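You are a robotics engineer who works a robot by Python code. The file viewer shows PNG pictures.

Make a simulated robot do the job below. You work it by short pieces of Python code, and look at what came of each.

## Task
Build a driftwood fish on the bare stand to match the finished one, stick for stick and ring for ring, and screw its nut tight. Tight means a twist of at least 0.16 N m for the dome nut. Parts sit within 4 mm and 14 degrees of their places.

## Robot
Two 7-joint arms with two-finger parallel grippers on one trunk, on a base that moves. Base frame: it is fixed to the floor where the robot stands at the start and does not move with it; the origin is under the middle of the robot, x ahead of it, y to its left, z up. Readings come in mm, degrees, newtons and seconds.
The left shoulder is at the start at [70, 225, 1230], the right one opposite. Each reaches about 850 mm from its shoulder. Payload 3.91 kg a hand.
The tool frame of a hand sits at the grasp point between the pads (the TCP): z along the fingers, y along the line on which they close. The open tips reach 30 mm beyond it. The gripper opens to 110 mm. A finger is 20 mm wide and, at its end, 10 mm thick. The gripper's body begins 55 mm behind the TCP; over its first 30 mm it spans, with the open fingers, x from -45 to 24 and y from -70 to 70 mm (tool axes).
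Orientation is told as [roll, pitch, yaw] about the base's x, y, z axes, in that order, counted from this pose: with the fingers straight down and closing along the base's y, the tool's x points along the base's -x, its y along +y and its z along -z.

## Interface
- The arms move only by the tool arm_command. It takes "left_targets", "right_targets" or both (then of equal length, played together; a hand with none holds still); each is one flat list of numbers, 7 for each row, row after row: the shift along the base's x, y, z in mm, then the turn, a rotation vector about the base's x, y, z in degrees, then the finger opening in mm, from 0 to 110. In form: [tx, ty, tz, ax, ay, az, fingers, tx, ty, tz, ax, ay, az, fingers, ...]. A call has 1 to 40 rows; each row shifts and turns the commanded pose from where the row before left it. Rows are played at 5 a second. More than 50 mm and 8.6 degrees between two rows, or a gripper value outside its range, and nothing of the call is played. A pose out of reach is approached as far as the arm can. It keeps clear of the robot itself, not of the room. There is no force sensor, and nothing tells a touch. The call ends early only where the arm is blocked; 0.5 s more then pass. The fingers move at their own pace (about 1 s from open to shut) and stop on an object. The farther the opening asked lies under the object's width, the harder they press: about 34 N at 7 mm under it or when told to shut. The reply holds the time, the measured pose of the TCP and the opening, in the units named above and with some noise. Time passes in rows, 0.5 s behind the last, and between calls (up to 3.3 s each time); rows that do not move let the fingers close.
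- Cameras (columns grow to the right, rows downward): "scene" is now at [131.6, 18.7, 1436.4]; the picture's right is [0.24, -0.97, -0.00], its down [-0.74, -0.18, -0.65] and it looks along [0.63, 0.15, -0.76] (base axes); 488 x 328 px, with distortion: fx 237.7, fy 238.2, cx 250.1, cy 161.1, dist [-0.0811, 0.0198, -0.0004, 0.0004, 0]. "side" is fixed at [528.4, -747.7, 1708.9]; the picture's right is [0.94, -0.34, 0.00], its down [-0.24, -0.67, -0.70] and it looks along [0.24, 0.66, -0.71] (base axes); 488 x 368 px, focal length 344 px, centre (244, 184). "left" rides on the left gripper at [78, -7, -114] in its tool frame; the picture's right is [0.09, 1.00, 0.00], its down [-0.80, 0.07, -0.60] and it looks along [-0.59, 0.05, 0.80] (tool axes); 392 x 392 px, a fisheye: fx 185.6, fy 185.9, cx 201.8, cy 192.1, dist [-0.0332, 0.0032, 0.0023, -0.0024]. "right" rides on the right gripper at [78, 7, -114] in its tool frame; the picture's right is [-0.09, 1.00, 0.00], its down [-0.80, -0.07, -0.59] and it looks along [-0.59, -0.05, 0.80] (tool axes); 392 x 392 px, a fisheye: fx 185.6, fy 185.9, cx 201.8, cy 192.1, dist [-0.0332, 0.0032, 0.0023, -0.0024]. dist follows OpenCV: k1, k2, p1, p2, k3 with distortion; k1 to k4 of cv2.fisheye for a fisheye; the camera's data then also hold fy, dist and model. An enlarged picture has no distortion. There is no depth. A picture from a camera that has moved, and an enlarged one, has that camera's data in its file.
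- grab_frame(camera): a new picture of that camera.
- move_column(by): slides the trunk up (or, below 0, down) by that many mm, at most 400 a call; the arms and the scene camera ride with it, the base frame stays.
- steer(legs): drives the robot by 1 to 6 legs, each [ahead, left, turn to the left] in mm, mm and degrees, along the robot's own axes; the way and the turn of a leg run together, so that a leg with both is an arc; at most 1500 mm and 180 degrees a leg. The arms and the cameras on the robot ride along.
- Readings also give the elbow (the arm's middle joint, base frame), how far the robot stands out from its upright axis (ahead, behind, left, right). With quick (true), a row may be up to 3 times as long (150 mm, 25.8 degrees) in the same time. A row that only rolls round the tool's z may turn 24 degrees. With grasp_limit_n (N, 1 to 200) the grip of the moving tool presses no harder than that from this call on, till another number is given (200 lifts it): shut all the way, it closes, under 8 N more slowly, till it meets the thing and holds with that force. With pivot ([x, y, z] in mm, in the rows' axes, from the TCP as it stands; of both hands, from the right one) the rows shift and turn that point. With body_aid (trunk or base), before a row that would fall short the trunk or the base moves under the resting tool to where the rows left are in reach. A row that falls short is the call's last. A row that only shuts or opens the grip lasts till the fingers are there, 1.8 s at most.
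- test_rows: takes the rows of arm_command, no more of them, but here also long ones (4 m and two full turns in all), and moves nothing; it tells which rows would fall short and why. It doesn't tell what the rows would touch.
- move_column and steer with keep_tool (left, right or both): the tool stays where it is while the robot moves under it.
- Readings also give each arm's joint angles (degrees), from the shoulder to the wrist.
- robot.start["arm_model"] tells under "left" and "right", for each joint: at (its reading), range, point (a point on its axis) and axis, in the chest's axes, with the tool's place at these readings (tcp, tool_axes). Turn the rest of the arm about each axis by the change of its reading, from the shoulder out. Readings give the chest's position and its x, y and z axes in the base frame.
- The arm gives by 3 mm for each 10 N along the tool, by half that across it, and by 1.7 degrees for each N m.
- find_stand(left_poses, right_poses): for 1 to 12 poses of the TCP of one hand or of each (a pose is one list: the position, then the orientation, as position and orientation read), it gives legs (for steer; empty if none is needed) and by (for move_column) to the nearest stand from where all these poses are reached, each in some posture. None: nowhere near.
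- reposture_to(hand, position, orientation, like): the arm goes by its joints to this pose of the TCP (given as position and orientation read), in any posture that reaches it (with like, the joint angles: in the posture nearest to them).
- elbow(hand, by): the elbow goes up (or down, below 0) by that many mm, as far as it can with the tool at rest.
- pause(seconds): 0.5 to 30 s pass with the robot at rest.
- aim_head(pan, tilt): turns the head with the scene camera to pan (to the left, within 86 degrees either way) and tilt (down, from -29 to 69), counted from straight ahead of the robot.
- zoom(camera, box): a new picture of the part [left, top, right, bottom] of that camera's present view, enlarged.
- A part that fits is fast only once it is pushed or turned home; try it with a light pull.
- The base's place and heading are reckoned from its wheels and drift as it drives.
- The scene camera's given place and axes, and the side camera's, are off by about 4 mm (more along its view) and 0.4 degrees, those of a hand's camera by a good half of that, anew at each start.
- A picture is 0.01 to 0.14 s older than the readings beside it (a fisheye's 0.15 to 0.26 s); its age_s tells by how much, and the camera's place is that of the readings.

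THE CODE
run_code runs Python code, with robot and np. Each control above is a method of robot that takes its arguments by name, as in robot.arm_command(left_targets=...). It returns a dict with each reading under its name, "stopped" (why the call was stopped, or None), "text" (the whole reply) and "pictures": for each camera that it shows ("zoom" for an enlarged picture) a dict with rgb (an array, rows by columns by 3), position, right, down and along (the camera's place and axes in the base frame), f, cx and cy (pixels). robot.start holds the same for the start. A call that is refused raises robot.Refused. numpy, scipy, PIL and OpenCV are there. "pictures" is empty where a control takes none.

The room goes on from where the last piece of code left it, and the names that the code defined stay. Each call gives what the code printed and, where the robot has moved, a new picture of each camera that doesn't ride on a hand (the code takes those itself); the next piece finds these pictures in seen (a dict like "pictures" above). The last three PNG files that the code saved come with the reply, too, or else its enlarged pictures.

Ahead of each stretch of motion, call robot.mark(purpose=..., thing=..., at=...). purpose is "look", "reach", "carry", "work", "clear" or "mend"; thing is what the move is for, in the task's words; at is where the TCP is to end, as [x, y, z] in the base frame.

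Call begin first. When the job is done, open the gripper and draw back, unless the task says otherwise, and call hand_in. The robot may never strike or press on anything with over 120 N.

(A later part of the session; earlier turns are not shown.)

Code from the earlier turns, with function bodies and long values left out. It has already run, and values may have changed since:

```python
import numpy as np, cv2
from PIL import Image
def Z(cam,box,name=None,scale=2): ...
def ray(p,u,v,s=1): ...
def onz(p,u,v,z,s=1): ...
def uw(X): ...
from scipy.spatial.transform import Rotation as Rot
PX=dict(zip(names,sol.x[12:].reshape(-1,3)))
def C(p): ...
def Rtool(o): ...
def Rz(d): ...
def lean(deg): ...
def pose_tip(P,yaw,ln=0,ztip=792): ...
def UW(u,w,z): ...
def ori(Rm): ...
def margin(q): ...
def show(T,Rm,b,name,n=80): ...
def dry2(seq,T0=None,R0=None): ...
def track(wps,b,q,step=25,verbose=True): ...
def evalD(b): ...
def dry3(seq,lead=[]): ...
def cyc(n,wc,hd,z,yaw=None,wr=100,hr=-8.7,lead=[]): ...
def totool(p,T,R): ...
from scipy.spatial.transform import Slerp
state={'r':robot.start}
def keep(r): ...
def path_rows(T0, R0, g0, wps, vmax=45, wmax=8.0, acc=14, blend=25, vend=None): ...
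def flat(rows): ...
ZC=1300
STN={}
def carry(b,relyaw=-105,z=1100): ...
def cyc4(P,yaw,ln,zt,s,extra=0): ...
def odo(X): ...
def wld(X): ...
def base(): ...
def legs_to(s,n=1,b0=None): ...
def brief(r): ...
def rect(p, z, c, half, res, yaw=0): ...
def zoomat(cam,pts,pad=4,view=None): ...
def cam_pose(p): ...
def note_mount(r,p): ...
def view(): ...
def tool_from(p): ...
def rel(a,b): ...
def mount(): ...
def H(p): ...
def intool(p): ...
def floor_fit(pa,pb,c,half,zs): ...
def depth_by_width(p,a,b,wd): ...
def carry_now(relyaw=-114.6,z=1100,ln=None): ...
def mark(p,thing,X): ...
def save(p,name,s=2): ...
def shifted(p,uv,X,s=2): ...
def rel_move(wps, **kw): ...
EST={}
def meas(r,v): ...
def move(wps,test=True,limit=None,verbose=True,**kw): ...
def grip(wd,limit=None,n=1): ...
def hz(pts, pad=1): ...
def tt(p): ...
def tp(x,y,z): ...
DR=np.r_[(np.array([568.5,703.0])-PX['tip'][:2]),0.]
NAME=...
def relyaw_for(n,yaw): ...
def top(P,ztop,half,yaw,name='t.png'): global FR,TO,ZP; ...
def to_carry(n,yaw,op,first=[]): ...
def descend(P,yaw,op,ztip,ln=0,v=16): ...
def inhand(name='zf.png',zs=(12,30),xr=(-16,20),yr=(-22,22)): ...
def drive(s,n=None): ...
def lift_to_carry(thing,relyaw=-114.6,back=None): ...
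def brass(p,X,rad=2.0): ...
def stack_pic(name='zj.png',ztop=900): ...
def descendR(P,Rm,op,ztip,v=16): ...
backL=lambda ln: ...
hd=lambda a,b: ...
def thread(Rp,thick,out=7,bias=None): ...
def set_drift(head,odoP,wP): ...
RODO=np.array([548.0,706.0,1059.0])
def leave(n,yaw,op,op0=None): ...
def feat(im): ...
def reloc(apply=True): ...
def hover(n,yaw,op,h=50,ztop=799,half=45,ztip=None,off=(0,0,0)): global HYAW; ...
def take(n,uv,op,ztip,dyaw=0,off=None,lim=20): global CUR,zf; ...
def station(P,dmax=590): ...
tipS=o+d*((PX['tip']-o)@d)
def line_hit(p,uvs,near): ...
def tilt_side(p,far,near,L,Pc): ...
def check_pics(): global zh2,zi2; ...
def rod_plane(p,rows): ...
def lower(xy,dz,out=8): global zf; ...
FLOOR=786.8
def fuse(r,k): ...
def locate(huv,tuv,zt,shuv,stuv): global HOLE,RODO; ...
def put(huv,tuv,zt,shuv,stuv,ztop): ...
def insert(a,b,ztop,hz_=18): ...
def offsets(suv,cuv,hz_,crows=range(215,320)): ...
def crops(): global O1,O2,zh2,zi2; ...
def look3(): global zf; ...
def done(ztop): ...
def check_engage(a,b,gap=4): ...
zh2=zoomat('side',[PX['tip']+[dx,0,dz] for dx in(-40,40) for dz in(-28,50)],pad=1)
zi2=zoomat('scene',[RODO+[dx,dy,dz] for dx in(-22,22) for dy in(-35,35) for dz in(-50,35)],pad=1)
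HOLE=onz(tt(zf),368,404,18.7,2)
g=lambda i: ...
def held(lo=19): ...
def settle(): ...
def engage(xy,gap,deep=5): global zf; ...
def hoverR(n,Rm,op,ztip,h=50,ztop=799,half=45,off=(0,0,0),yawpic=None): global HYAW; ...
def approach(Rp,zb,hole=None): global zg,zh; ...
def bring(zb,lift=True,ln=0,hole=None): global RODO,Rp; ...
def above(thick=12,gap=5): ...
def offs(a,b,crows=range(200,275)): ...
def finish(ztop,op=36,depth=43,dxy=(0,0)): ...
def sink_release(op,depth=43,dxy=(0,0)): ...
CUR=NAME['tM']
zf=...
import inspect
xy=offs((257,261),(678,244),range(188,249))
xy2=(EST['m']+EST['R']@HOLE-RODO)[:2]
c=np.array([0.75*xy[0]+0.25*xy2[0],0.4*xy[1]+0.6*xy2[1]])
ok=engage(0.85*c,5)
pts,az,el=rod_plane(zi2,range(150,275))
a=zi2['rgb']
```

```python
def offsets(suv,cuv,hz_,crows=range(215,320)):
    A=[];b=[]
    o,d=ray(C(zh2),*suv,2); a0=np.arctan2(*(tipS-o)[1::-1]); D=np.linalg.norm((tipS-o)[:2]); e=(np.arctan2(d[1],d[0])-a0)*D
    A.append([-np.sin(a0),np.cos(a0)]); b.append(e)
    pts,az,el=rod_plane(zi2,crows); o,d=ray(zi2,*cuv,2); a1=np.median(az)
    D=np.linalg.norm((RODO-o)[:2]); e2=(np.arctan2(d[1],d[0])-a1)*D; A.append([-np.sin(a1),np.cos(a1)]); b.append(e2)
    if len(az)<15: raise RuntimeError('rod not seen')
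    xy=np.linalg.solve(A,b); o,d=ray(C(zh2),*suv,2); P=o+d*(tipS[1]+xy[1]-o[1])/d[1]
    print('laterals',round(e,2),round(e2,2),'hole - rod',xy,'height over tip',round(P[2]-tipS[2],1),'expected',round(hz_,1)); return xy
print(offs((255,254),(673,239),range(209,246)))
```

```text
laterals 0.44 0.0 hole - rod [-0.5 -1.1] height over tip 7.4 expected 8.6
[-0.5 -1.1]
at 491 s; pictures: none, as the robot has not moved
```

```python
mark('carry',CUR,RODO+[0,0,-36]); RODO[:2]=(EST['T']+EST['R']@HOLE)[:2]; finish(998,depth=36)
```

```text
sank 61.9 of 62.8
grip 36.2 t 493.3 off [ 0.8 -1.1  0.7]
DR [-18.3 -27.1   5.4]
at 493 s; pictures: scene, side, zj.png
```

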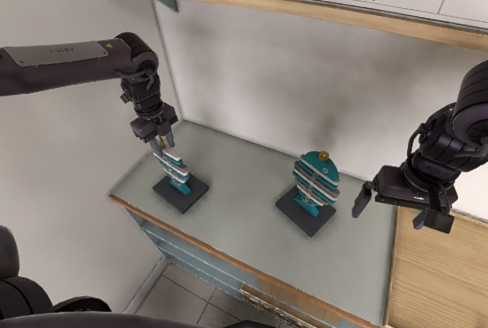

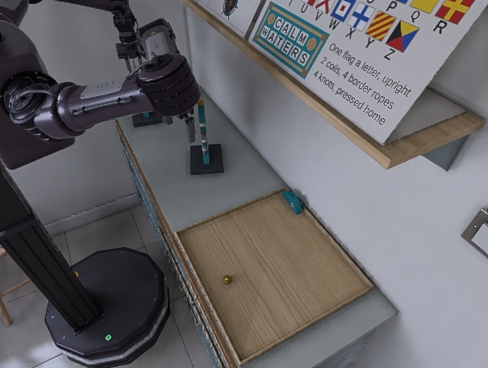

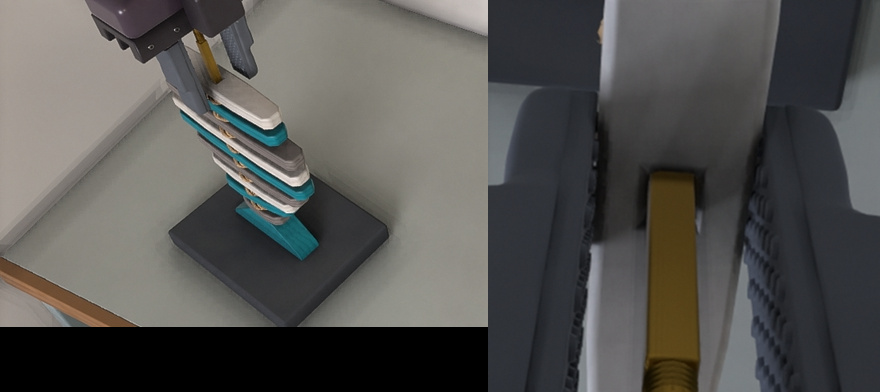

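```python
Z('side',[268,180,320,220],'a.png'); Z('scene',[275,140,365,205],'b.png')
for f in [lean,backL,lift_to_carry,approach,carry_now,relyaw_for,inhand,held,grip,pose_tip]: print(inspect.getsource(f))
print(PX['head'],uw(PX['head']),STN['head'])
```

```text
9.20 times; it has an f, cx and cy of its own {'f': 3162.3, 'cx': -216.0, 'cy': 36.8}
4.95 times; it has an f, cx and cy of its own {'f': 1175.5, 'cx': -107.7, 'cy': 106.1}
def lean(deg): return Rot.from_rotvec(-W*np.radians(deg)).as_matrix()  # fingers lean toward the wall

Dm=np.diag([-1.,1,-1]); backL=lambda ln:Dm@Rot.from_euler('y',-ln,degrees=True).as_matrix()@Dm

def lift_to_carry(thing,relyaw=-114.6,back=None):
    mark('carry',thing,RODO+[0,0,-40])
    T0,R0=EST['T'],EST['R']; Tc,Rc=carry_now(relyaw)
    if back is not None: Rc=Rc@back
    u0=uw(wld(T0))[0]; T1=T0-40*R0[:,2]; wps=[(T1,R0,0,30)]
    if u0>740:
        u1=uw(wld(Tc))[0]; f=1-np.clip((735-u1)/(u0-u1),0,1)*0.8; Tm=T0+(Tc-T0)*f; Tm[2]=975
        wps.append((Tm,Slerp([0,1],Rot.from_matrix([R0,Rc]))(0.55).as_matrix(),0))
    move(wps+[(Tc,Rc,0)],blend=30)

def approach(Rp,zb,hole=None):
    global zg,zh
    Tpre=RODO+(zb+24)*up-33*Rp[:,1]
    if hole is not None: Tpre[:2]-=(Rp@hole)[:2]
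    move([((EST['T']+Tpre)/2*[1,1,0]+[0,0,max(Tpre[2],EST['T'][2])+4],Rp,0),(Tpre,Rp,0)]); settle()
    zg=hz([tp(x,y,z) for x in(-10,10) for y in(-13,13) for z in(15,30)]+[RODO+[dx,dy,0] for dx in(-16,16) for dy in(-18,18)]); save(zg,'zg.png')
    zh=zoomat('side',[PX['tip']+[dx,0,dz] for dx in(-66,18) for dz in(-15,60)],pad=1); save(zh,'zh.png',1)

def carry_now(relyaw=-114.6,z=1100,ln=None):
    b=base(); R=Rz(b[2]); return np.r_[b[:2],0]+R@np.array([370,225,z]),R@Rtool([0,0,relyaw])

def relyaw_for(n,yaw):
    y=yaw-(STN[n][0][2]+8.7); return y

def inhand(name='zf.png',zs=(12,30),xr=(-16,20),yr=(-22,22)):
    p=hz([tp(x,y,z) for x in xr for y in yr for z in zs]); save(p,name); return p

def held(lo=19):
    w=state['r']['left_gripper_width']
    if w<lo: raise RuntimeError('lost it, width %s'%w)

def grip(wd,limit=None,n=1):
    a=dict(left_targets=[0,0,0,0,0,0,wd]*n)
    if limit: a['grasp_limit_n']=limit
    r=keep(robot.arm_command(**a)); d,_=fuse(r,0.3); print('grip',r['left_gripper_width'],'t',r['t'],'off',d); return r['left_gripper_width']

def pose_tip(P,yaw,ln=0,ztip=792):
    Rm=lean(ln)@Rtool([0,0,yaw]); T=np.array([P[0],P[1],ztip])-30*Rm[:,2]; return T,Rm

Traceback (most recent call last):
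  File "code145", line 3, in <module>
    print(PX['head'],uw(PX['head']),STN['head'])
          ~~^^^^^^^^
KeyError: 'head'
at 493 s; pictures: a.png, b.png
```

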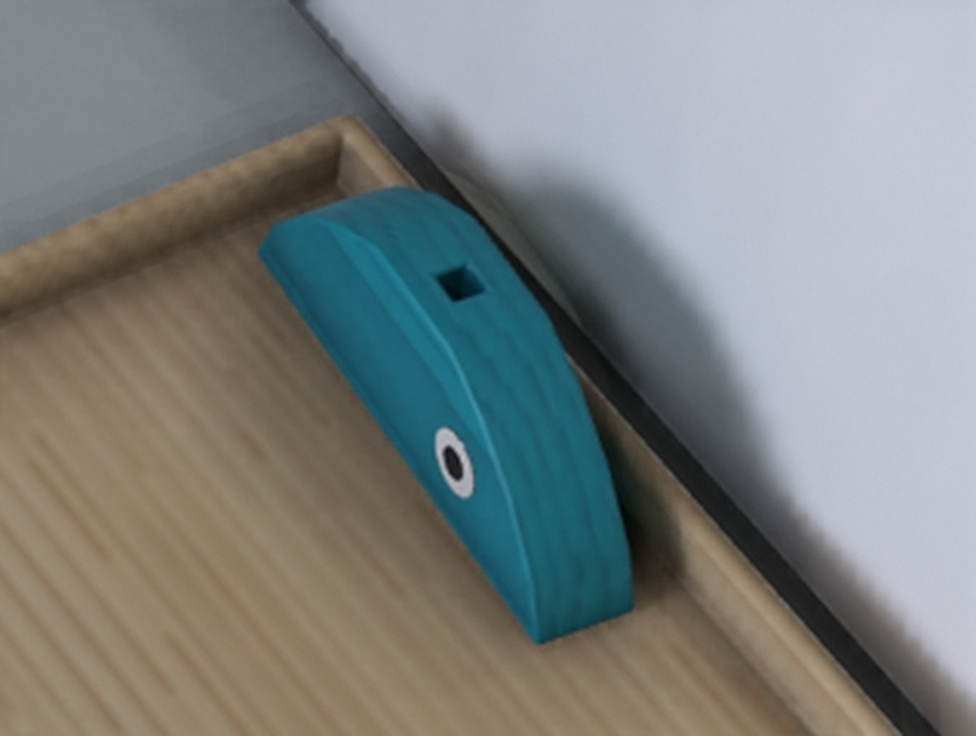

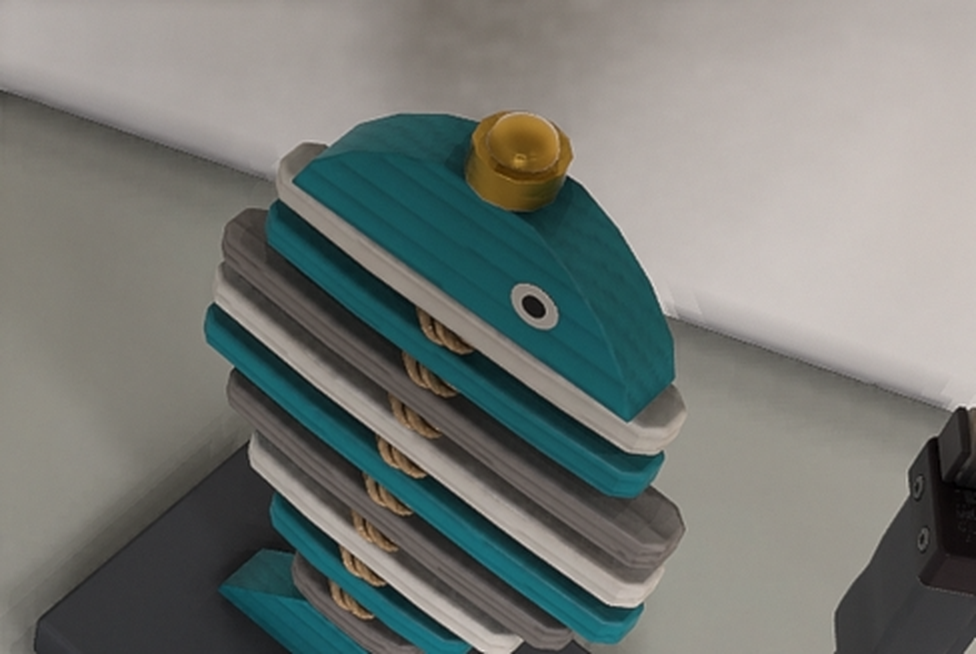

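```python
print(PX.keys(), STN.keys(), NAME)
p=C(Z('side',[268,180,320,220],'a.png'))
for nm,uv,z in [('fr',(540,643),FLOOR),('br',(632,610),FLOOR),('fl',(260,253),FLOOR+2),('hole',(460,283),828),('hole',(460,283),826),('rimcorner',(345,120),802),('rim foot',(690,590),FLOOR),('rimfoot2',(830,736),FLOOR)]:
    P=onz(p,*uv,z,2); print(nm,P,uw(P))
```

```text
dict_keys(['head_hole', 'eye', 'head_fl', 'head_fr', 'tail_hole', 'tail_fl', 'tail_fr', 'gM', 'gT', 'rA', 'rB', 'tS', 'wL', 'tray_br', 'rC', 'rD', 'rE', 'rF', 'tL', 'tM', 'tip', 'shoulder', 'foot', 'p_nl', 'p_fl', 'p_fr', 'mnut', 'm_fr', 'gL', 'wS', 'wM', 'rG', 'rH', 'nut']) dict_keys(['tail', 'head', 'tS', 'rB', 'gT', 'wS', 'gM', 'tL', 'wL', 'gL', 'tM', 'wM', 'rA', 'rC', 'rD', 'rE', 'rF', 'rG', 'rH', 'nut']) {'gT': 'shortest grey stick', 'tS': 'short teal stick', 'wS': 'short white stick', 'gM': 'middle grey stick', 'tL': 'long teal stick', 'wL': 'long white stick', 'gL': 'long grey stick', 'tM': 'middle teal stick', 'wM': 'middle white stick', 'head': 'head', 'nut': 'dome nut', 'rA': 'rope ring', 'rB': 'rope ring', 'rC': 'rope ring', 'rD': 'rope ring', 'rE': 'rope ring', 'rF': 'rope ring', 'rG': 'rope ring', 'rH': 'rope ring'}
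9.20 times; it has an f, cx and cy of its own {'f': 3162.3, 'cx': -216.0, 'cy': 36.8}
fr [962.3 -88.  786.8] [ 937.9 -232.5  786.8]
br [982.3 -86.6 786.8] [ 957.9 -234.2  786.8]
fl [953.3  20.9 788.8] [ 945.5 -123.5  788.8]
hole [967.9 -31.9 828. ] [ 951.9 -177.9  828. ]
hole [968.9 -30.3 826. ] [ 953.1 -176.5  826. ]
rimcorner [978.5  37.6 802. ] [ 972.9 -110.8  802. ]
rim foot [994.9 -85.9 786.8] [ 970.5 -235.4  786.8]
rimfoot2 [1003.2 -126.7  786.8] [ 972.5 -277.   786.8]
at 493 s; pictures: a.png
```

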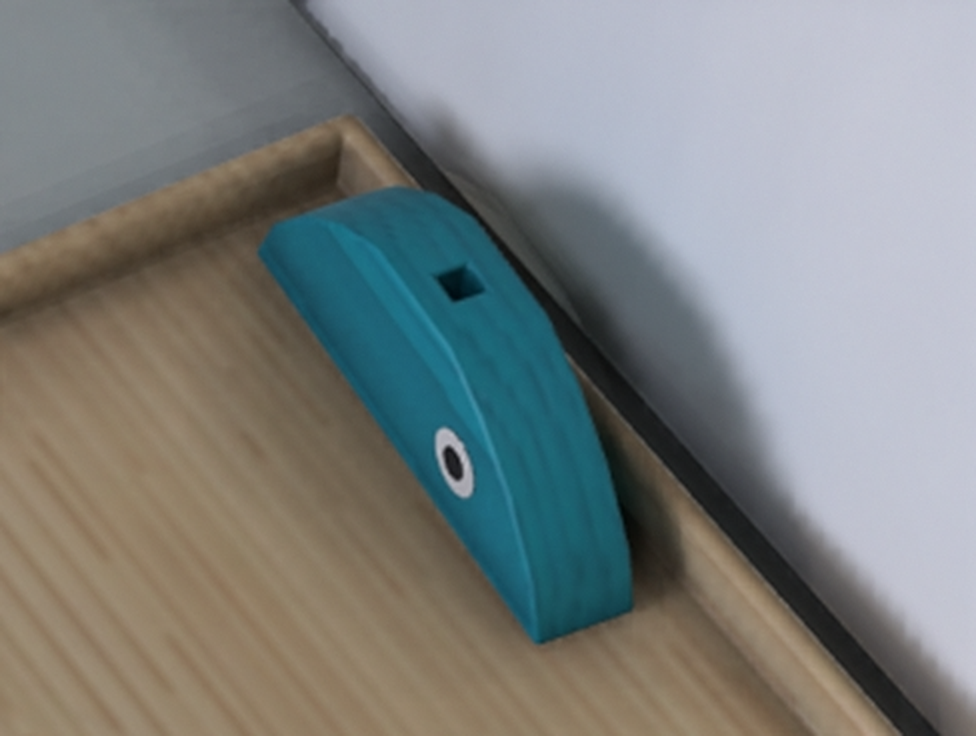

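```python
import types
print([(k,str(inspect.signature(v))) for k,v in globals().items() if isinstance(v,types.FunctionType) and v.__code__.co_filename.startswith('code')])
p=zoomat('side',[wld(tp(0,y,z)) for y in(-90,90) for z in(-260,40)]); save(p,'a.png'); print(state['r']['left_gripper_width'])
```

```text
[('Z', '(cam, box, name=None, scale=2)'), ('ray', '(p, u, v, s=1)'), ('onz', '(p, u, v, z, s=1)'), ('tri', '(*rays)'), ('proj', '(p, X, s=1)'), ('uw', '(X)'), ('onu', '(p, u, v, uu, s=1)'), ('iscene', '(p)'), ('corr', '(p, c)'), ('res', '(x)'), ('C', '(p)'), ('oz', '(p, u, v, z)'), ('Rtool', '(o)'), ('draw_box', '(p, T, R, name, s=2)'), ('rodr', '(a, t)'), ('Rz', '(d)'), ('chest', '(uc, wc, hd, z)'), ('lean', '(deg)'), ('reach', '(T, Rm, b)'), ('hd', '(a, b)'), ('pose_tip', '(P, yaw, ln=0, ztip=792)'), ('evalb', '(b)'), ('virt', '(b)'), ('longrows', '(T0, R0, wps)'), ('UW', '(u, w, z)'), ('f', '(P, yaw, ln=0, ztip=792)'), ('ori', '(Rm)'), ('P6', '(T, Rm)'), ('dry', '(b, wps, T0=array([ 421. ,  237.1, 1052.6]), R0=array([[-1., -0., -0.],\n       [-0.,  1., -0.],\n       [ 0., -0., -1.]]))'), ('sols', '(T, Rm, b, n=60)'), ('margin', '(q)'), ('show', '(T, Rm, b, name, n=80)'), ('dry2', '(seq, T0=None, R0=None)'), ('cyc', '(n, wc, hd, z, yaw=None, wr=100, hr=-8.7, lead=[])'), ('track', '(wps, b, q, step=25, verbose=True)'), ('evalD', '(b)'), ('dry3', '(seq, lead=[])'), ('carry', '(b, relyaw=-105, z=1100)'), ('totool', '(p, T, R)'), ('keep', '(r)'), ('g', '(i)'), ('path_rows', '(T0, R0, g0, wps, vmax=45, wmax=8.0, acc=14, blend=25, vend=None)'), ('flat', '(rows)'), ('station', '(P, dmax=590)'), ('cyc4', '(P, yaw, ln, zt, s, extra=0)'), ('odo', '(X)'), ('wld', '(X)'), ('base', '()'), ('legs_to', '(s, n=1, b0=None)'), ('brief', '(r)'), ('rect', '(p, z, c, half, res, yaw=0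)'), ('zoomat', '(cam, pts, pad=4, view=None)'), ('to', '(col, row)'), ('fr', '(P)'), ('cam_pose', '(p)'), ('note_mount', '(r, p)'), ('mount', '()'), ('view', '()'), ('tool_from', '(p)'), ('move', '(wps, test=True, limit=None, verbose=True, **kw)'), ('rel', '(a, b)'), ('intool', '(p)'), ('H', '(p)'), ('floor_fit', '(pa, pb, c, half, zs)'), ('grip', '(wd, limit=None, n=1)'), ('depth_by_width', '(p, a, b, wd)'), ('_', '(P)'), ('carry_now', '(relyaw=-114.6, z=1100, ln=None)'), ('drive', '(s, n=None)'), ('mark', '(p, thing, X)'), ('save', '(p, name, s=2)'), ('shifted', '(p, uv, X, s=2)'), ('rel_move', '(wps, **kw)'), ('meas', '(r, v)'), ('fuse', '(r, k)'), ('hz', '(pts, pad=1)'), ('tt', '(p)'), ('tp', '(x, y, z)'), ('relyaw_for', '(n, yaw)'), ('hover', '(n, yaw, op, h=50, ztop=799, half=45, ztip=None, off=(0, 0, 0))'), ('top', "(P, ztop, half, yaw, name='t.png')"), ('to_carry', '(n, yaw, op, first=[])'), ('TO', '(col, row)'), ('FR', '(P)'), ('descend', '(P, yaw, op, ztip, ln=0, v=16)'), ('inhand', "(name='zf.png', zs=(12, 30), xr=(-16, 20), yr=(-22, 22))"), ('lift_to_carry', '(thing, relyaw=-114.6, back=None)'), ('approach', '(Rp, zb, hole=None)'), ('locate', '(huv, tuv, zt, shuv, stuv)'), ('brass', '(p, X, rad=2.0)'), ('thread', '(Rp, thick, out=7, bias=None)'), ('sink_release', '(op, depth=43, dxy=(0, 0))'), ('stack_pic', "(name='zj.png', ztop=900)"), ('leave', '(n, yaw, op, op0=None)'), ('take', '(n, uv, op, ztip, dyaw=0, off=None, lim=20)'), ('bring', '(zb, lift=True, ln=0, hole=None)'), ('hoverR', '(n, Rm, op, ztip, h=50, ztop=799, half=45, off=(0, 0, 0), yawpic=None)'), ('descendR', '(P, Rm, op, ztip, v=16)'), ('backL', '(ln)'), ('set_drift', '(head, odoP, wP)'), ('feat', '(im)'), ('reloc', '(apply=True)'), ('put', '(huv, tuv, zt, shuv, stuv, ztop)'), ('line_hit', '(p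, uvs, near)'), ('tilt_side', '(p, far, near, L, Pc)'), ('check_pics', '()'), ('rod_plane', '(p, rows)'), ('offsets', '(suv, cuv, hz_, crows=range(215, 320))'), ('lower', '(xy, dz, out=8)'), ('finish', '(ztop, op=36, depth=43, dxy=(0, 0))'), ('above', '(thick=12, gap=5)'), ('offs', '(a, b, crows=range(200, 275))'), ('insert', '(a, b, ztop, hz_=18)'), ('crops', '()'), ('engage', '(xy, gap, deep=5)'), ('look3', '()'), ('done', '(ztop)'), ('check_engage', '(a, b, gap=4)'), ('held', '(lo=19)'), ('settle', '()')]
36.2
at 493 s; pictures: a.png
```

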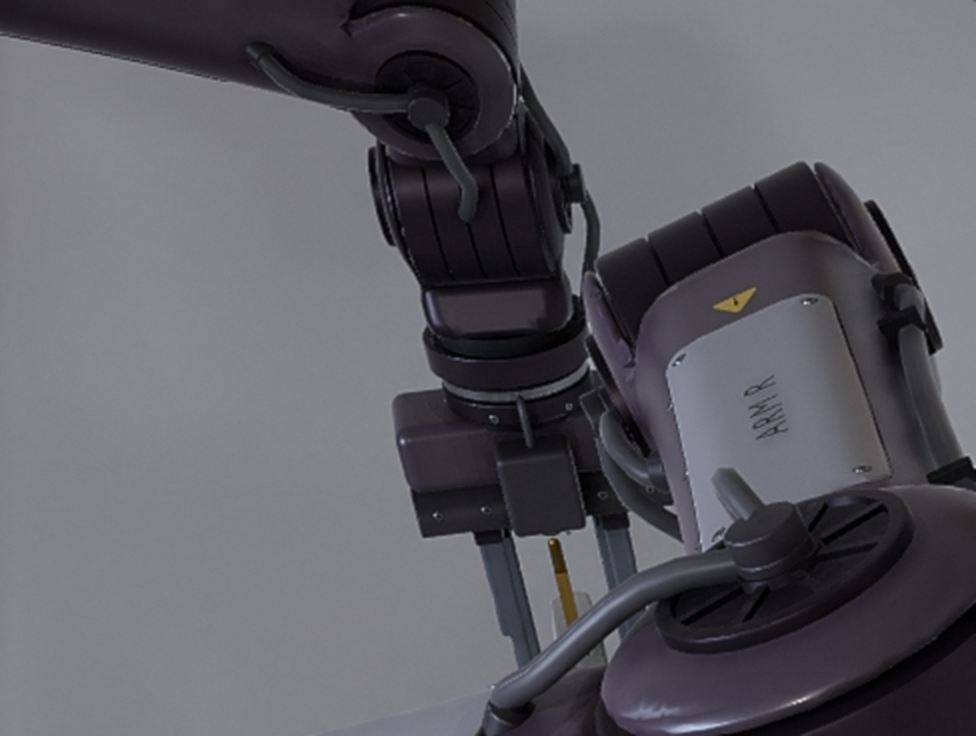

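```python
q=C(p); Tw=wld(EST['m']); Rw=Rz(-DR[2])@EST['R']
for uv in [(421,537),(410,492),(394,402),(400,440),(425,340),(370,160),(380,240),(585,185),(598,240),(590,370),(478,545),(628,530),(555,542)]:
    o,d=ray(q,*uv,2); o=Rw.T@(o-Tw); d=Rw.T@d; print(uv,[ (o+d*(x-o[0])/d[0]).round(1).tolist() for x in(-24,0,24)])
print(STN['head'])
```

```text
(421, 537) [[-24.0, -57.8, -60.3], [0.0, -59.4, -49.7], [24.0, -60.9, -39.2]]
(410, 492) [[-24.0, -57.4, -80.7], [0.0, -58.9, -70.5], [24.0, -60.4, -60.3]]
(394, 402) [[-24.0, -54.1, -120.0], [0.0, -55.5, -110.5], [24.0, -57.0, -101.0]]
(400, 440) [[-24.0, -55.8, -103.7], [0.0, -57.3, -93.9], [24.0, -58.7, -84.1]]
(425, 340) [[-24.0, -35.1, -144.2], [0.0, -36.2, -135.1], [24.0, -37.4, -126.0]]
(370, 160) [[-24.0, -38.5, -217.7], [0.0, -39.7, -209.8], [24.0, -40.9, -201.9]]
(380, 240) [[-24.0, -42.7, -186.4], [0.0, -44.0, -178.0], [24.0, -45.2, -169.6]]
(585, 185) [[-24.0, 43.7, -199.2], [0.0, 43.9, -191.0], [24.0, 44.1, -182.8]]
(598, 240) [[-24.0, 44.2, -176.8], [0.0, 44.4, -168.2], [24.0, 44.6, -159.7]]
(590, 370) [[-24.0, 29.4, -123.6], [0.0, 29.3, -114.1], [24.0, 29.3, -104.6]]
(478, 545) [[-24.0, -34.9, -53.4], [-0.0, -36.0, -42.7], [24.0, -37.1, -32.1]]
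(628, 530) [[-24.0, 30.6, -51.3], [0.0, 30.5, -40.6], [24.0, 30.5, -29.9]]
(555, 542) [[-24.0, -1.9, -50.2], [0.0, -2.5, -39.5], [24.0, -3.1, -28.8]]
((225, -200, -32),)
at 493 s; pictures: none, as the robot has not moved
```

```python
p=C(Z('side',[268,180,320,220],'a.png')); print('ZC',ZC, 'counter z',PX['p_nl'],PX['foot'])
for uv in [(308,10),(430,155),(600,350),(800,575),(935,728)]:
    print(uv,[uw(onz(p,*uv,z,2)).round(1).tolist() for z in(778,781)])
for uv in [(600,395),(800,620),(880,712)]: print('rim outer',uw(onz(p,*uv,802,2)).round(1))
q0=np.array([131,55,-122,131,-78,18,100.])
for s in [(225,-200,-32),(225,-170,-32),(235,-170,-30),(225,-140,-30),(225,-230,-28)]:
    b=s+(ZC,); print(s)
    Rh=Rtool([0,0,-85.5]); Tc,Rc=carry(b,-85.5-(s[2]+8.7))
    track([(Tc,Rc),(UW(735,-170,985),Rh),(UW(905,-178,920),Rh),(UW(923,-178,880),Rh),(UW(923,-178,835),Rh),(UW(913,-178,826),Rh)],b,q0.copy())
```

```text
9.20 times; it has an f, cx and cy of its own {'f': 3162.3, 'cx': -216.0, 'cy': 36.8}
ZC 1300 counter z [503.9 784.8 805.2] [563.2 701.2 808.4]
(308, 10) [[999.0, -61.3, 778.0], [997.1, -63.7, 781.0]]
(430, 155) [[997.6, -108.9, 778.0], [995.7, -111.2, 781.0]]
(600, 350) [[996.8, -170.2, 778.0], [994.9, -172.3, 781.0]]
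(800, 575) [[996.6, -236.9, 778.0], [994.8, -238.8, 781.0]]
(935, 728) [[996.4, -279.8, 778.0], [994.5, -281.5, 781.0]]
rim outer [ 974.9 -196.5  802. ]
rim outer [ 975.  -260.8  802. ]
rim outer [ 974.7 -285.7  802. ]
(225, -200, -32)
   [ 658. -205. 1100.] [128, 57, -120, 130, -80, 17, 97] err 0 marg 4 elb [ 655.   81. 1403.]
   [ 735. -170.  985.] [104, 64, -118, 113, -74, 0, 75] err 0 marg 5 elb [ 666.   96. 1328.]
   [ 905. -178.  920.] [86, 45, -110, 61, -69, 8, 46] err 0 marg 10 elb [ 701.   -1. 1281.]
   [ 923. -178.  880.] [80, 39, -109, 48, -66, 11, 41] err 0 marg 18 elb [ 701.  -31. 1254.]
   [ 923. -178.  835.] [74, 34, -108, 39, -63, 11, 38] err 0 marg 21 elb [ 695.  -53. 1223.]
   [ 913. -178.  826.] [72, 35, -105, 42, -62, 8, 38] err 0 marg 22 elb [ 694.  -44. 1218.]
(225, -170, -32)
   [ 658. -175. 1100.] [128, 57, -120, 130, -80, 17, 97] err 0 marg 4 elb [ 655.  111. 1403.]
   [ 735. -170.  985.] [104, 58, -118, 111, -73, 2, 79] err 0 marg 6 elb [ 680.   97. 1334.]
   [ 905. -178.  920.] [87, 40, -111, 58, -69, 10, 48] err 0 marg 12 elb [ 704.    3. 1280.]
   [ 923. -178.  880.] [81, 33, -110, 44, -66, 12, 43] err 0 marg 18 elb [ 701.  -29. 1252.]
   [ 923. -178.  835.] [74, 28, -110, 34, -63, 14, 39] err 0 marg 21 elb [ 692.  -53. 1220.]
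   [ 913. -178.  826.] [72, 30, -106, 37, -63, 10, 39] err 0 marg 21 elb [ 692.  -43. 1215.]
(235, -170, -30)
   [ 668. -160. 1100.] [128, 57, -120, 130, -80, 17, 95] err 0 marg 4 elb [ 655.  126. 1403.]
   [ 735. -170.  985.] [104, 55, -118, 111, -72, 2, 81] err 0 marg 6 elb [ 686.   98. 1338.]
   [ 905. -178.  920.] [87, 38, -111, 59, -69, 10, 50] err 0 marg 12 elb [ 708.    8. 1281.]
   [ 923. -178.  880.] [81, 31, -111, 46, -66, 12, 44] err 0 marg 18 elb [ 706.  -23. 1253.]
   [ 923. -178.  835.] [74, 26, -110, 35, -63, 13, 40] err 0 marg 21 elb [ 697.  -46. 1221.]
   [ 913. -178.  826.] [73, 28, -106, 38, -63, 9, 41] err 0 marg 21 elb [ 697.  -36. 1215.]
(225, -140, -30)
   [ 658. -130. 1100.] [128, 57, -120, 130, -80, 17, 95] err 0 marg 4 elb [ 645.  156. 1403.]
   [ 735. -170.  985.] [104, 48, -118, 106, -71, 4, 82] err 0 marg 6 elb [ 686.   96. 1342.]
   [ 905. -178.  920.] [87, 30, -113, 51, -69, 13, 49] err 0 marg 13 elb [ 698.   -0. 1278.]
   [ 923. -178.  880.] [80, 22, -114, 33, -66, 17, 42] err 0 marg 18 elb [ 689.  -40. 1244.]
   [ 923. -178.  835.] [74, 14, -122, 19, -61, 26, 42] err 0 marg 17 elb [ 670.  -75. 1208.]
   [ 913. -178.  826.] [73, 17, -115, 24, -62, 19, 41] err 0 marg 22 elb [ 675.  -60. 1208.]
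(225, -230, -28)
   [ 657. -205. 1100.] [128, 57, -120, 130, -80, 17, 93] err 0 marg 4 elb [ 635.   80. 1403.]
   [ 735. -170.  985.] [104, 63, -118, 112, -74, 0, 72] err 0 marg 5 elb [ 648.   90. 1329.]
   [ 905. -178.  920.] [86, 42, -110, 59, -69, 9, 43] err 0 marg 11 elb [ 689.  -15. 1280.]
   [ 923. -178.  880.] [80, 35, -110, 45, -66, 12, 38] err 0 marg 18 elb [ 690.  -48. 1252.]
   [ 923. -178.  835.] [74, 30, -109, 34, -63, 13, 34] err 0 marg 21 elb [ 683.  -72. 1220.]
   [ 913. -178.  826.] [72, 32, -106, 38, -63, 9, 34] err 0 marg 21 elb [ 682.  -61. 1216.]
at 493 s; pictures: a.png
```

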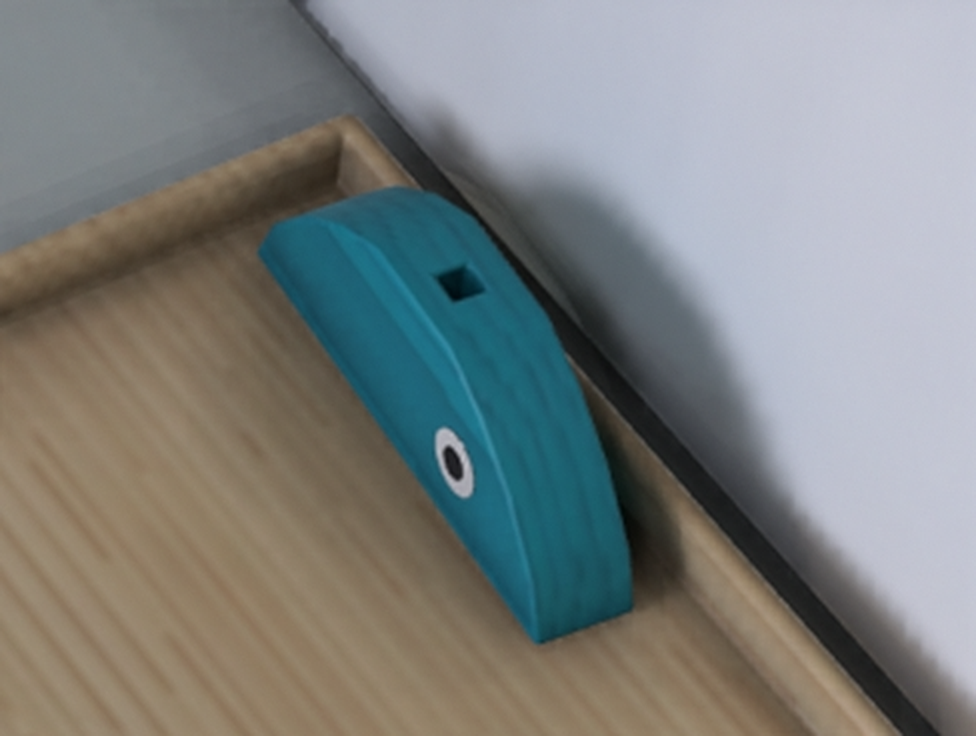

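```python
PX['head']=UW(951.7,-178,828)
leave('head',-85.5,84); mark('reach','head',odo(UW(914,-178,826)))
drive(STN['head'][0]); reloc()
HYAW=-85.5+DR[2]; Rh=Rtool([0,0,HYAW]); sl=Slerp([0,1],Rot.from_matrix([EST['R'],Rh]))
move([(odo(UW(735,-172,985)),sl(0.6).as_matrix(),84),(odo(UW(885,-178,915)),Rh,84),(odo(UW(912,-178,885)),Rh,84,25)],blend=28); settle()
top(odo(PX['head']),828,72,HYAW); Z('side',[250,130,330,225],'a.png')
```

```text
12 rows t 496.8 at [ 391.9  516.8 1100.2] off [ 1.5 -0.4  0.7] [0.32, 0.24, -0.21] grip 83.6 j [131, 56, -122, 130, -79, 18, 97] elb [ 326.  628. 1411.]
legs [[1.5, -166.0, -22.1], [63.8, -153.3, -22.1]] landed off [ 2.9 -7.5  1.1] t 500.1 hand off [0.4 4.8 0.7]
reloc shift [0.5 2.2 0. ] turn 0.4 score 0.7
DR [-18.8 -30.6   5.8]
11 rows t 502.9 at [907.8  26.4 885. ] off [-1.5  1.6 -0.1] [0.08, -0.12, 0.22] grip 83.6 j [88, 40, -122, 59, -60, 15, 51] elb [ 703.  -17. 1283.]
settled by [0.5 0.1 0.1]
mm per px 0.2
3.87 times; it has an f, cx and cy of its own {'f': 1331.5, 'cx': 65.8, 'cy': 209.2}
at 503 s; pictures: scene, side, t.png, a.png
```

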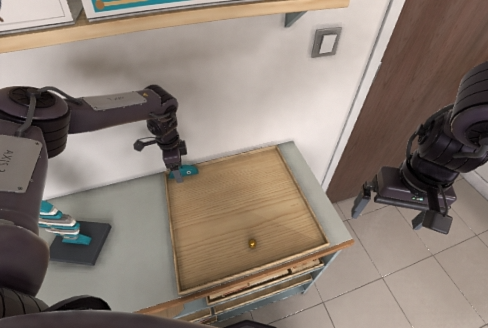

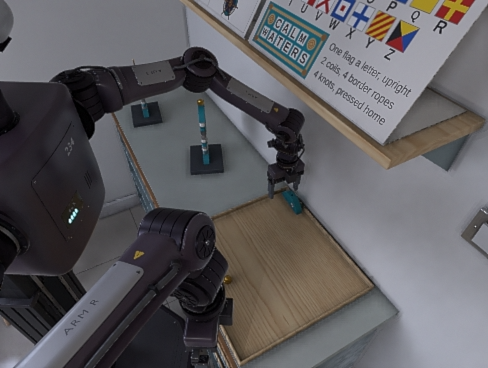

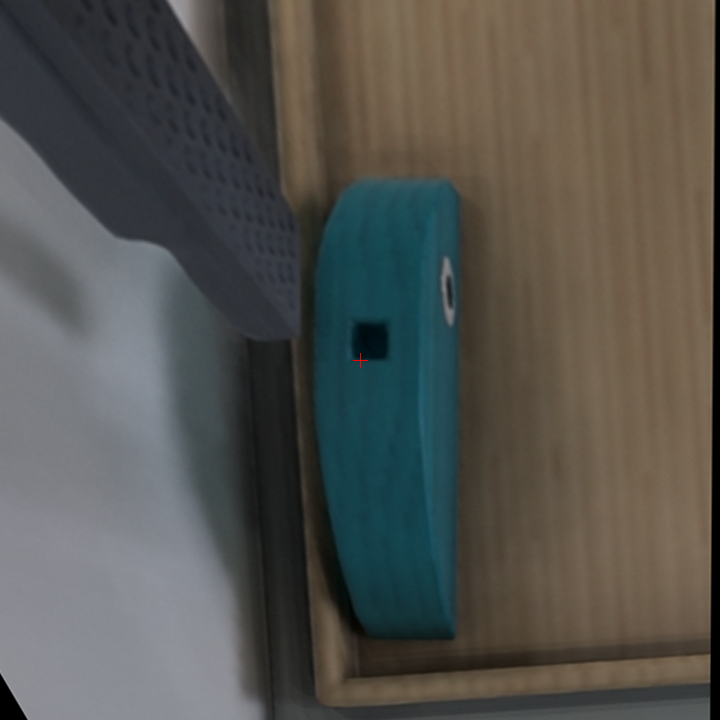

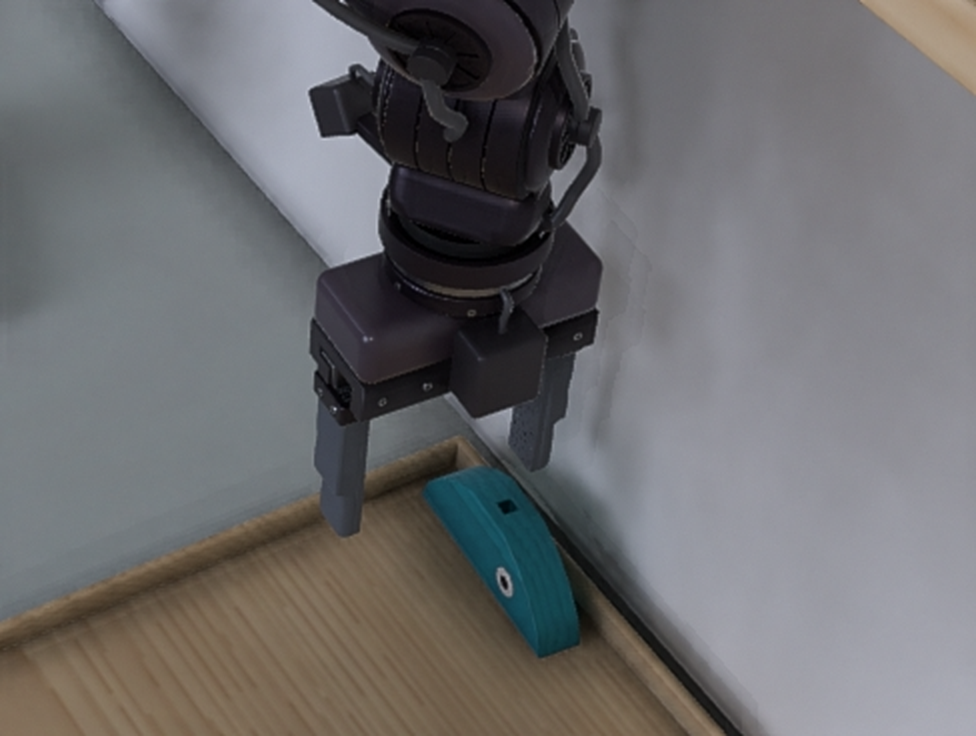

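```python
def onplane(col,row,z):
    o=np.array(ZP['position']); P=TO(col,row); return o+(P-o)*(z-o[2])/(P[2]-o[2])
print(ZP['position'], EST['m'])
for nm,c,r_,z in [('hole',370,341,828),('hole826',370,341,826),('rear top',315,341,828),('front top',419,341,828),('fl',455,638,FLOOR),('bl',367,638,FLOOR),('fr',461,195,FLOOR),('rim foot',357,672,FLOOR),('rim foot2',322,100,FLOOR),('rim out',296,360,802),('rim out2',316,690,802),('rim in',345,680,802),('wall',250,400,780)]:
    P=onplane(c,r_,z); print(nm,uw(wld(P)).round(1),(EST['R'].T@(P-EST['m'])).round(1))
ps=C(Z('side',[250,130,330,225]))
for uv in [(347,533),(537,468)]:
    print('finger tip by side',uw(onz(ps,*uv,855,2)))
print('by readings',uw(wld(tp(-10,-47,30))),uw(wld(tp(-10,47,30))))
```

```text
[886.8  99.1 996.1] [907.7  27.1 885. ]
hole [ 949.4 -181.6  828. ] [-2.8 38.2 57.1]
hole826 [ 949.9 -182.6  826. ] [-3.8 38.7 59.1]
rear top [ 960.4 -182.4  828. ] [-2.9 49.2 57.1]
front top [ 939.7 -180.9  828. ] [-2.8 28.4 57.1]
fl [ 943.6 -126.1  786.8] [52.2 28.4 98.3]
bl [ 965.4 -127.7  786.8] [52.1 50.3 98.3]
fr [ 934.  -236.   786.8] [-58.1  26.6  98.2]
rim foot [ 968.5 -119.4  786.8] [60.6 52.8 98.4]
rim foot2 [ 966.8 -262.1  786.8] [-81.9  61.1  98.3]
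rim out [ 973. -191.  802.] [-10.5  62.3  83.1]
rim out2 [ 974.  -114.6  802. ] [65.7 57.9 83.2]
rim in [ 967.1 -116.4  802. ] [63.4 51.2 83.2]
wall [ 992.8 -191.8  780. ] [ -9.9  82.1 105.2]
3.87 times; it has an f, cx and cy of its own {'f': 1331.5, 'cx': 65.8, 'cy': 209.2}
finger tip by side [ 865.3 -177.2  855. ]
finger tip by side [ 960.2 -184.4  855. ]
by readings [ 863.8 -183.4  854.9] [ 957.6 -190.   855.1]
at 503 s; pictures: 1191_zoom.png
```

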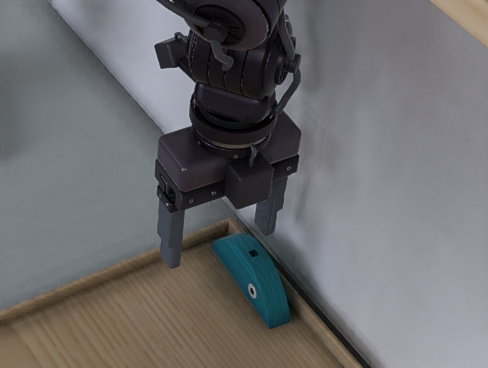

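```python
CUR='head'; Rg=Rtool([0,0,HYAW-0.9]); T0=EST['m'].copy(); R0=EST['R']
def at(x,y,ztip): P=T0+R0@np.array([x,y,0]); P[2]=ztip+30; return P
move([(at(-2.8,12,842),Rg,84,14),(at(-2.8,12,808),Rg,84,12),(at(-2.8,0,806.5),Rg,84,5),(at(-2.8,-1,796),Rg,84,6)],blend=3,acc=8)
zf=inhand(zs=(-5,39),xr=(-40,40),yr=(-15,50)); Z('side',[255,160,325,225],'a.png')
```

```text
9 rows t 506.1 at [907.8  24.3 825.4] off [ 2.   0.6 -2. ] [-0.28, 0.15, -0.05] grip 83.6 j [79, 34, -122, 48, -54, 17, 48] elb [ 696.  -43. 1241.]
5.66 times; it has an f, cx and cy of its own {'f': 1946.0, 'cx': -16.4, 'cy': 135.9}
at 506 s; pictures: scene, side, zf.png, a.png
```

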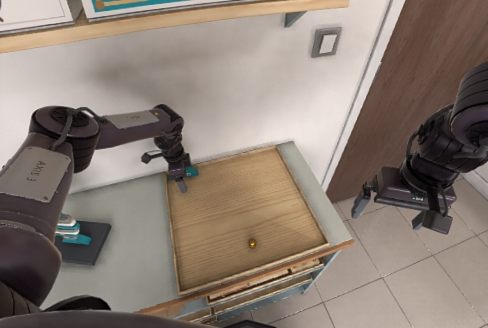

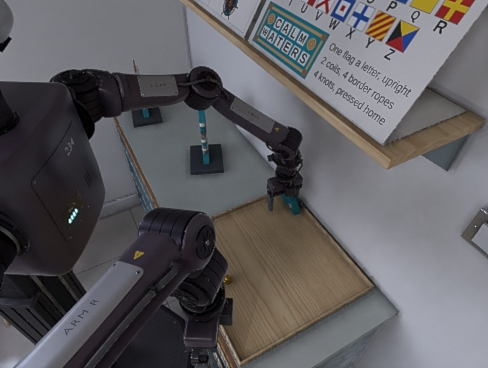

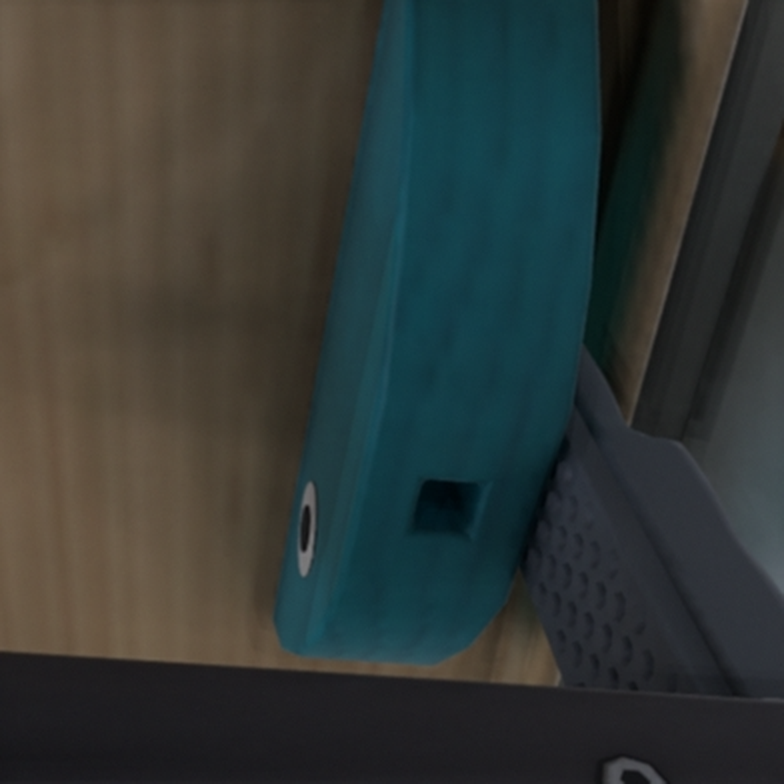

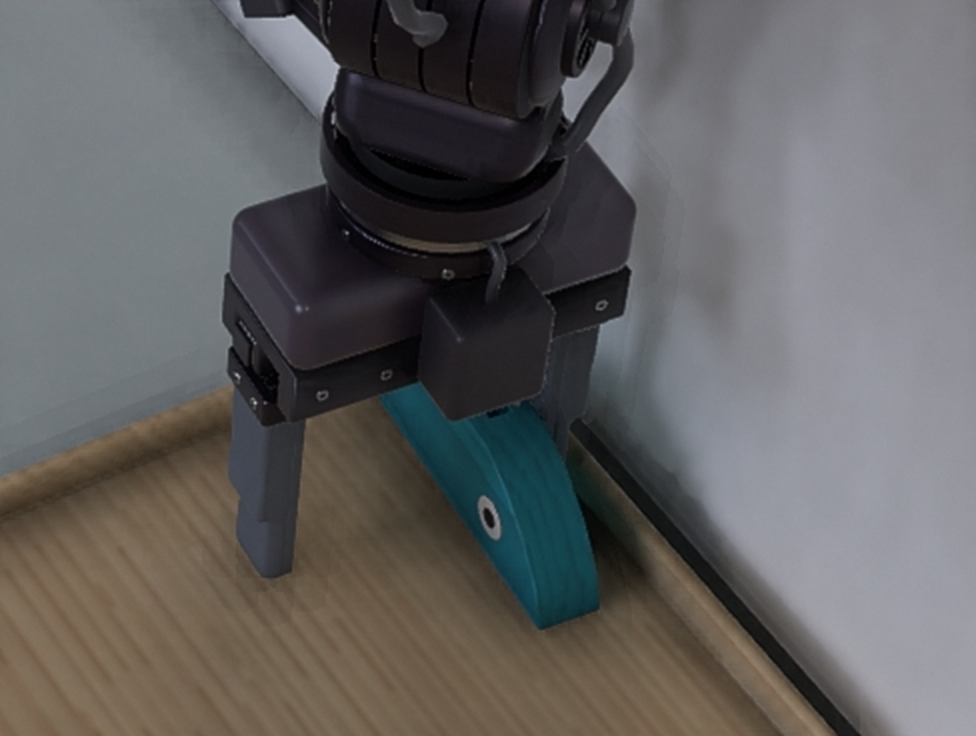

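```python
w=grip(0,34); zf=inhand(zs=(-5,39),xr=(-40,56),yr=(-25,25)); Z('side',[255,160,325,225],'a.png')
```

```text
grip 21.7 t 507.3 off [1.2 0.9 0.8]
5.66 times; it has an f, cx and cy of its own {'f': 1946.0, 'cx': -16.4, 'cy': 135.9}
at 507 s; pictures: scene, side, zf.png, a.png
```

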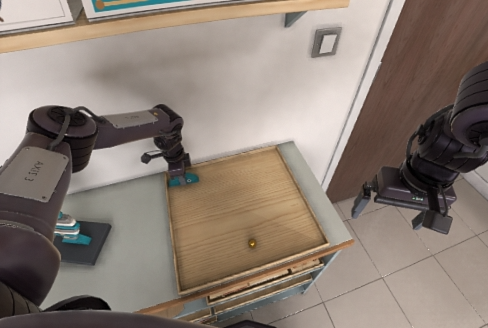

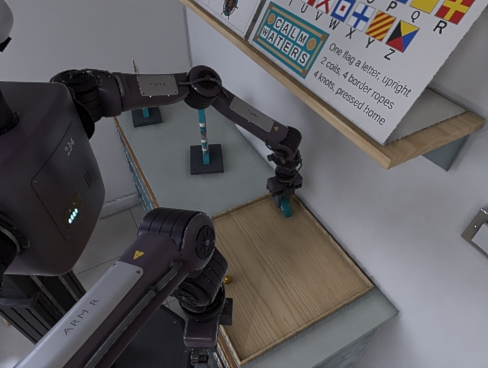

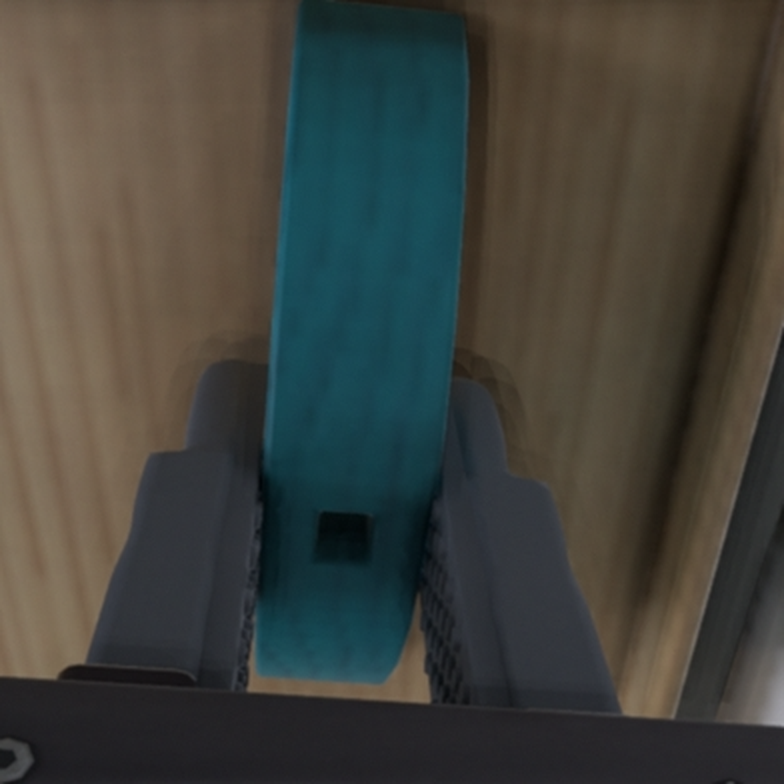

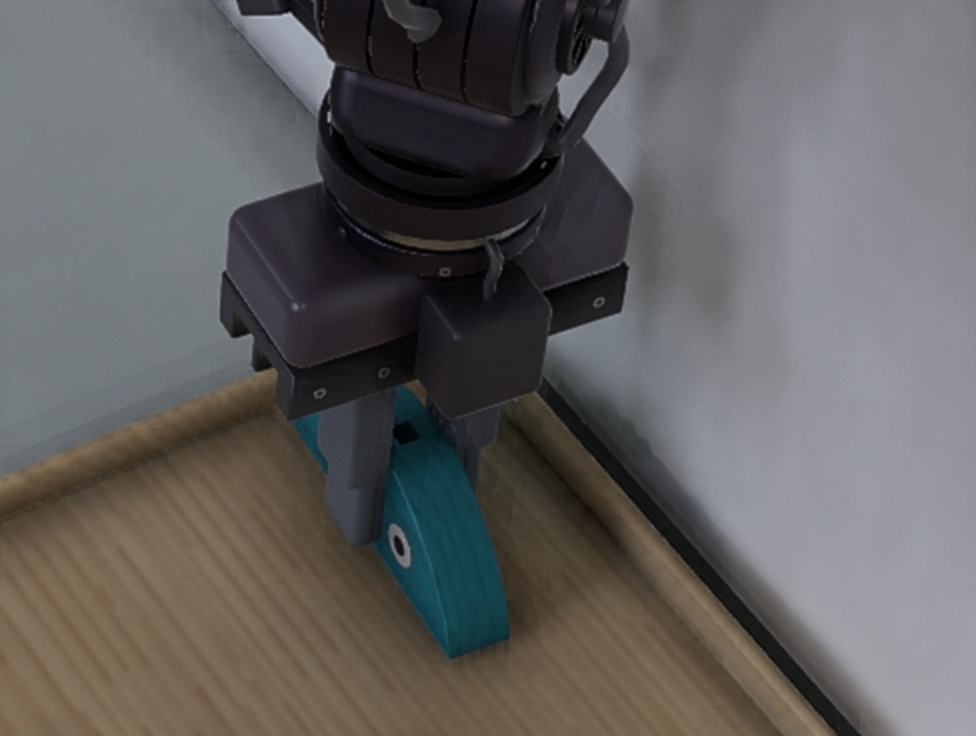

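```python
zt_h=EST['m'][2]-828; zb_h=EST['m'][2]-FLOOR; print(zt_h,zb_h)
H0=onz(tt(zf),343,539,zt_h,2); print('hole',H0,'end',onz(tt(zf),466,15,zb_h,2),onz(tt(zf),303,1,zb_h,2), ori(Rz(-DR[2])@EST['R']), state['r']['left_orientation'] if 'left_orientation' in state['r'] else state['r'].keys())
zf0=zf
bring(zb_h)
zg=hz([tp(x,y,z) for x in(-10,10) for y in(-13,13) for z in(-5,30)]+[RODO+[dx,dy,0] for dx in(-14,14) for dy in(-14,14)]); save(zg,'zg.png')
zh=zoomat('side',[PX['tip']+[dx,0,dz] for dx in(-66,18) for dz in(-15,85)],pad=1); save(zh,'zh.png',2)
```

```text
-1.7812390845949722 39.41876091540507
hole [ 0.7 -0.2 -1.8] end [57.2 11.1 39.4] [ 56.9 -10.4  39.4] [ -0.   -0.2 -86.4] [0.1, -0.4, -80.7]
12 rows t 510.6 at [ 669.7  -65.4 1100.3] off [-1.7 -0.4  1. ] [0.12, -0.14, -0.07] grip 21.7 j [131, 56, -122, 131, -78, 18, 46] elb [ 652.   80. 1412.]
legs [[-63.6, 156.8, 22.15], [0.2, 169.2, 22.15]] landed off [-4.5  9.1  0.7] t 514.0 hand off [ 2.4 -5.3 -0.6]
8 rows t 516.0 at [ 439.5  722.3 1121.3] off [-0.3 -1.9 -0.4] [0.2, 0.07, 0.03] grip 21.7 j [130, 49, -134, 88, -79, 25, 6] elb [ 337.  624. 1423.]
settled by [ 0.6 -0.4  0.6]
at 516 s; pictures: scene, side, zg.png, zh.png
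```

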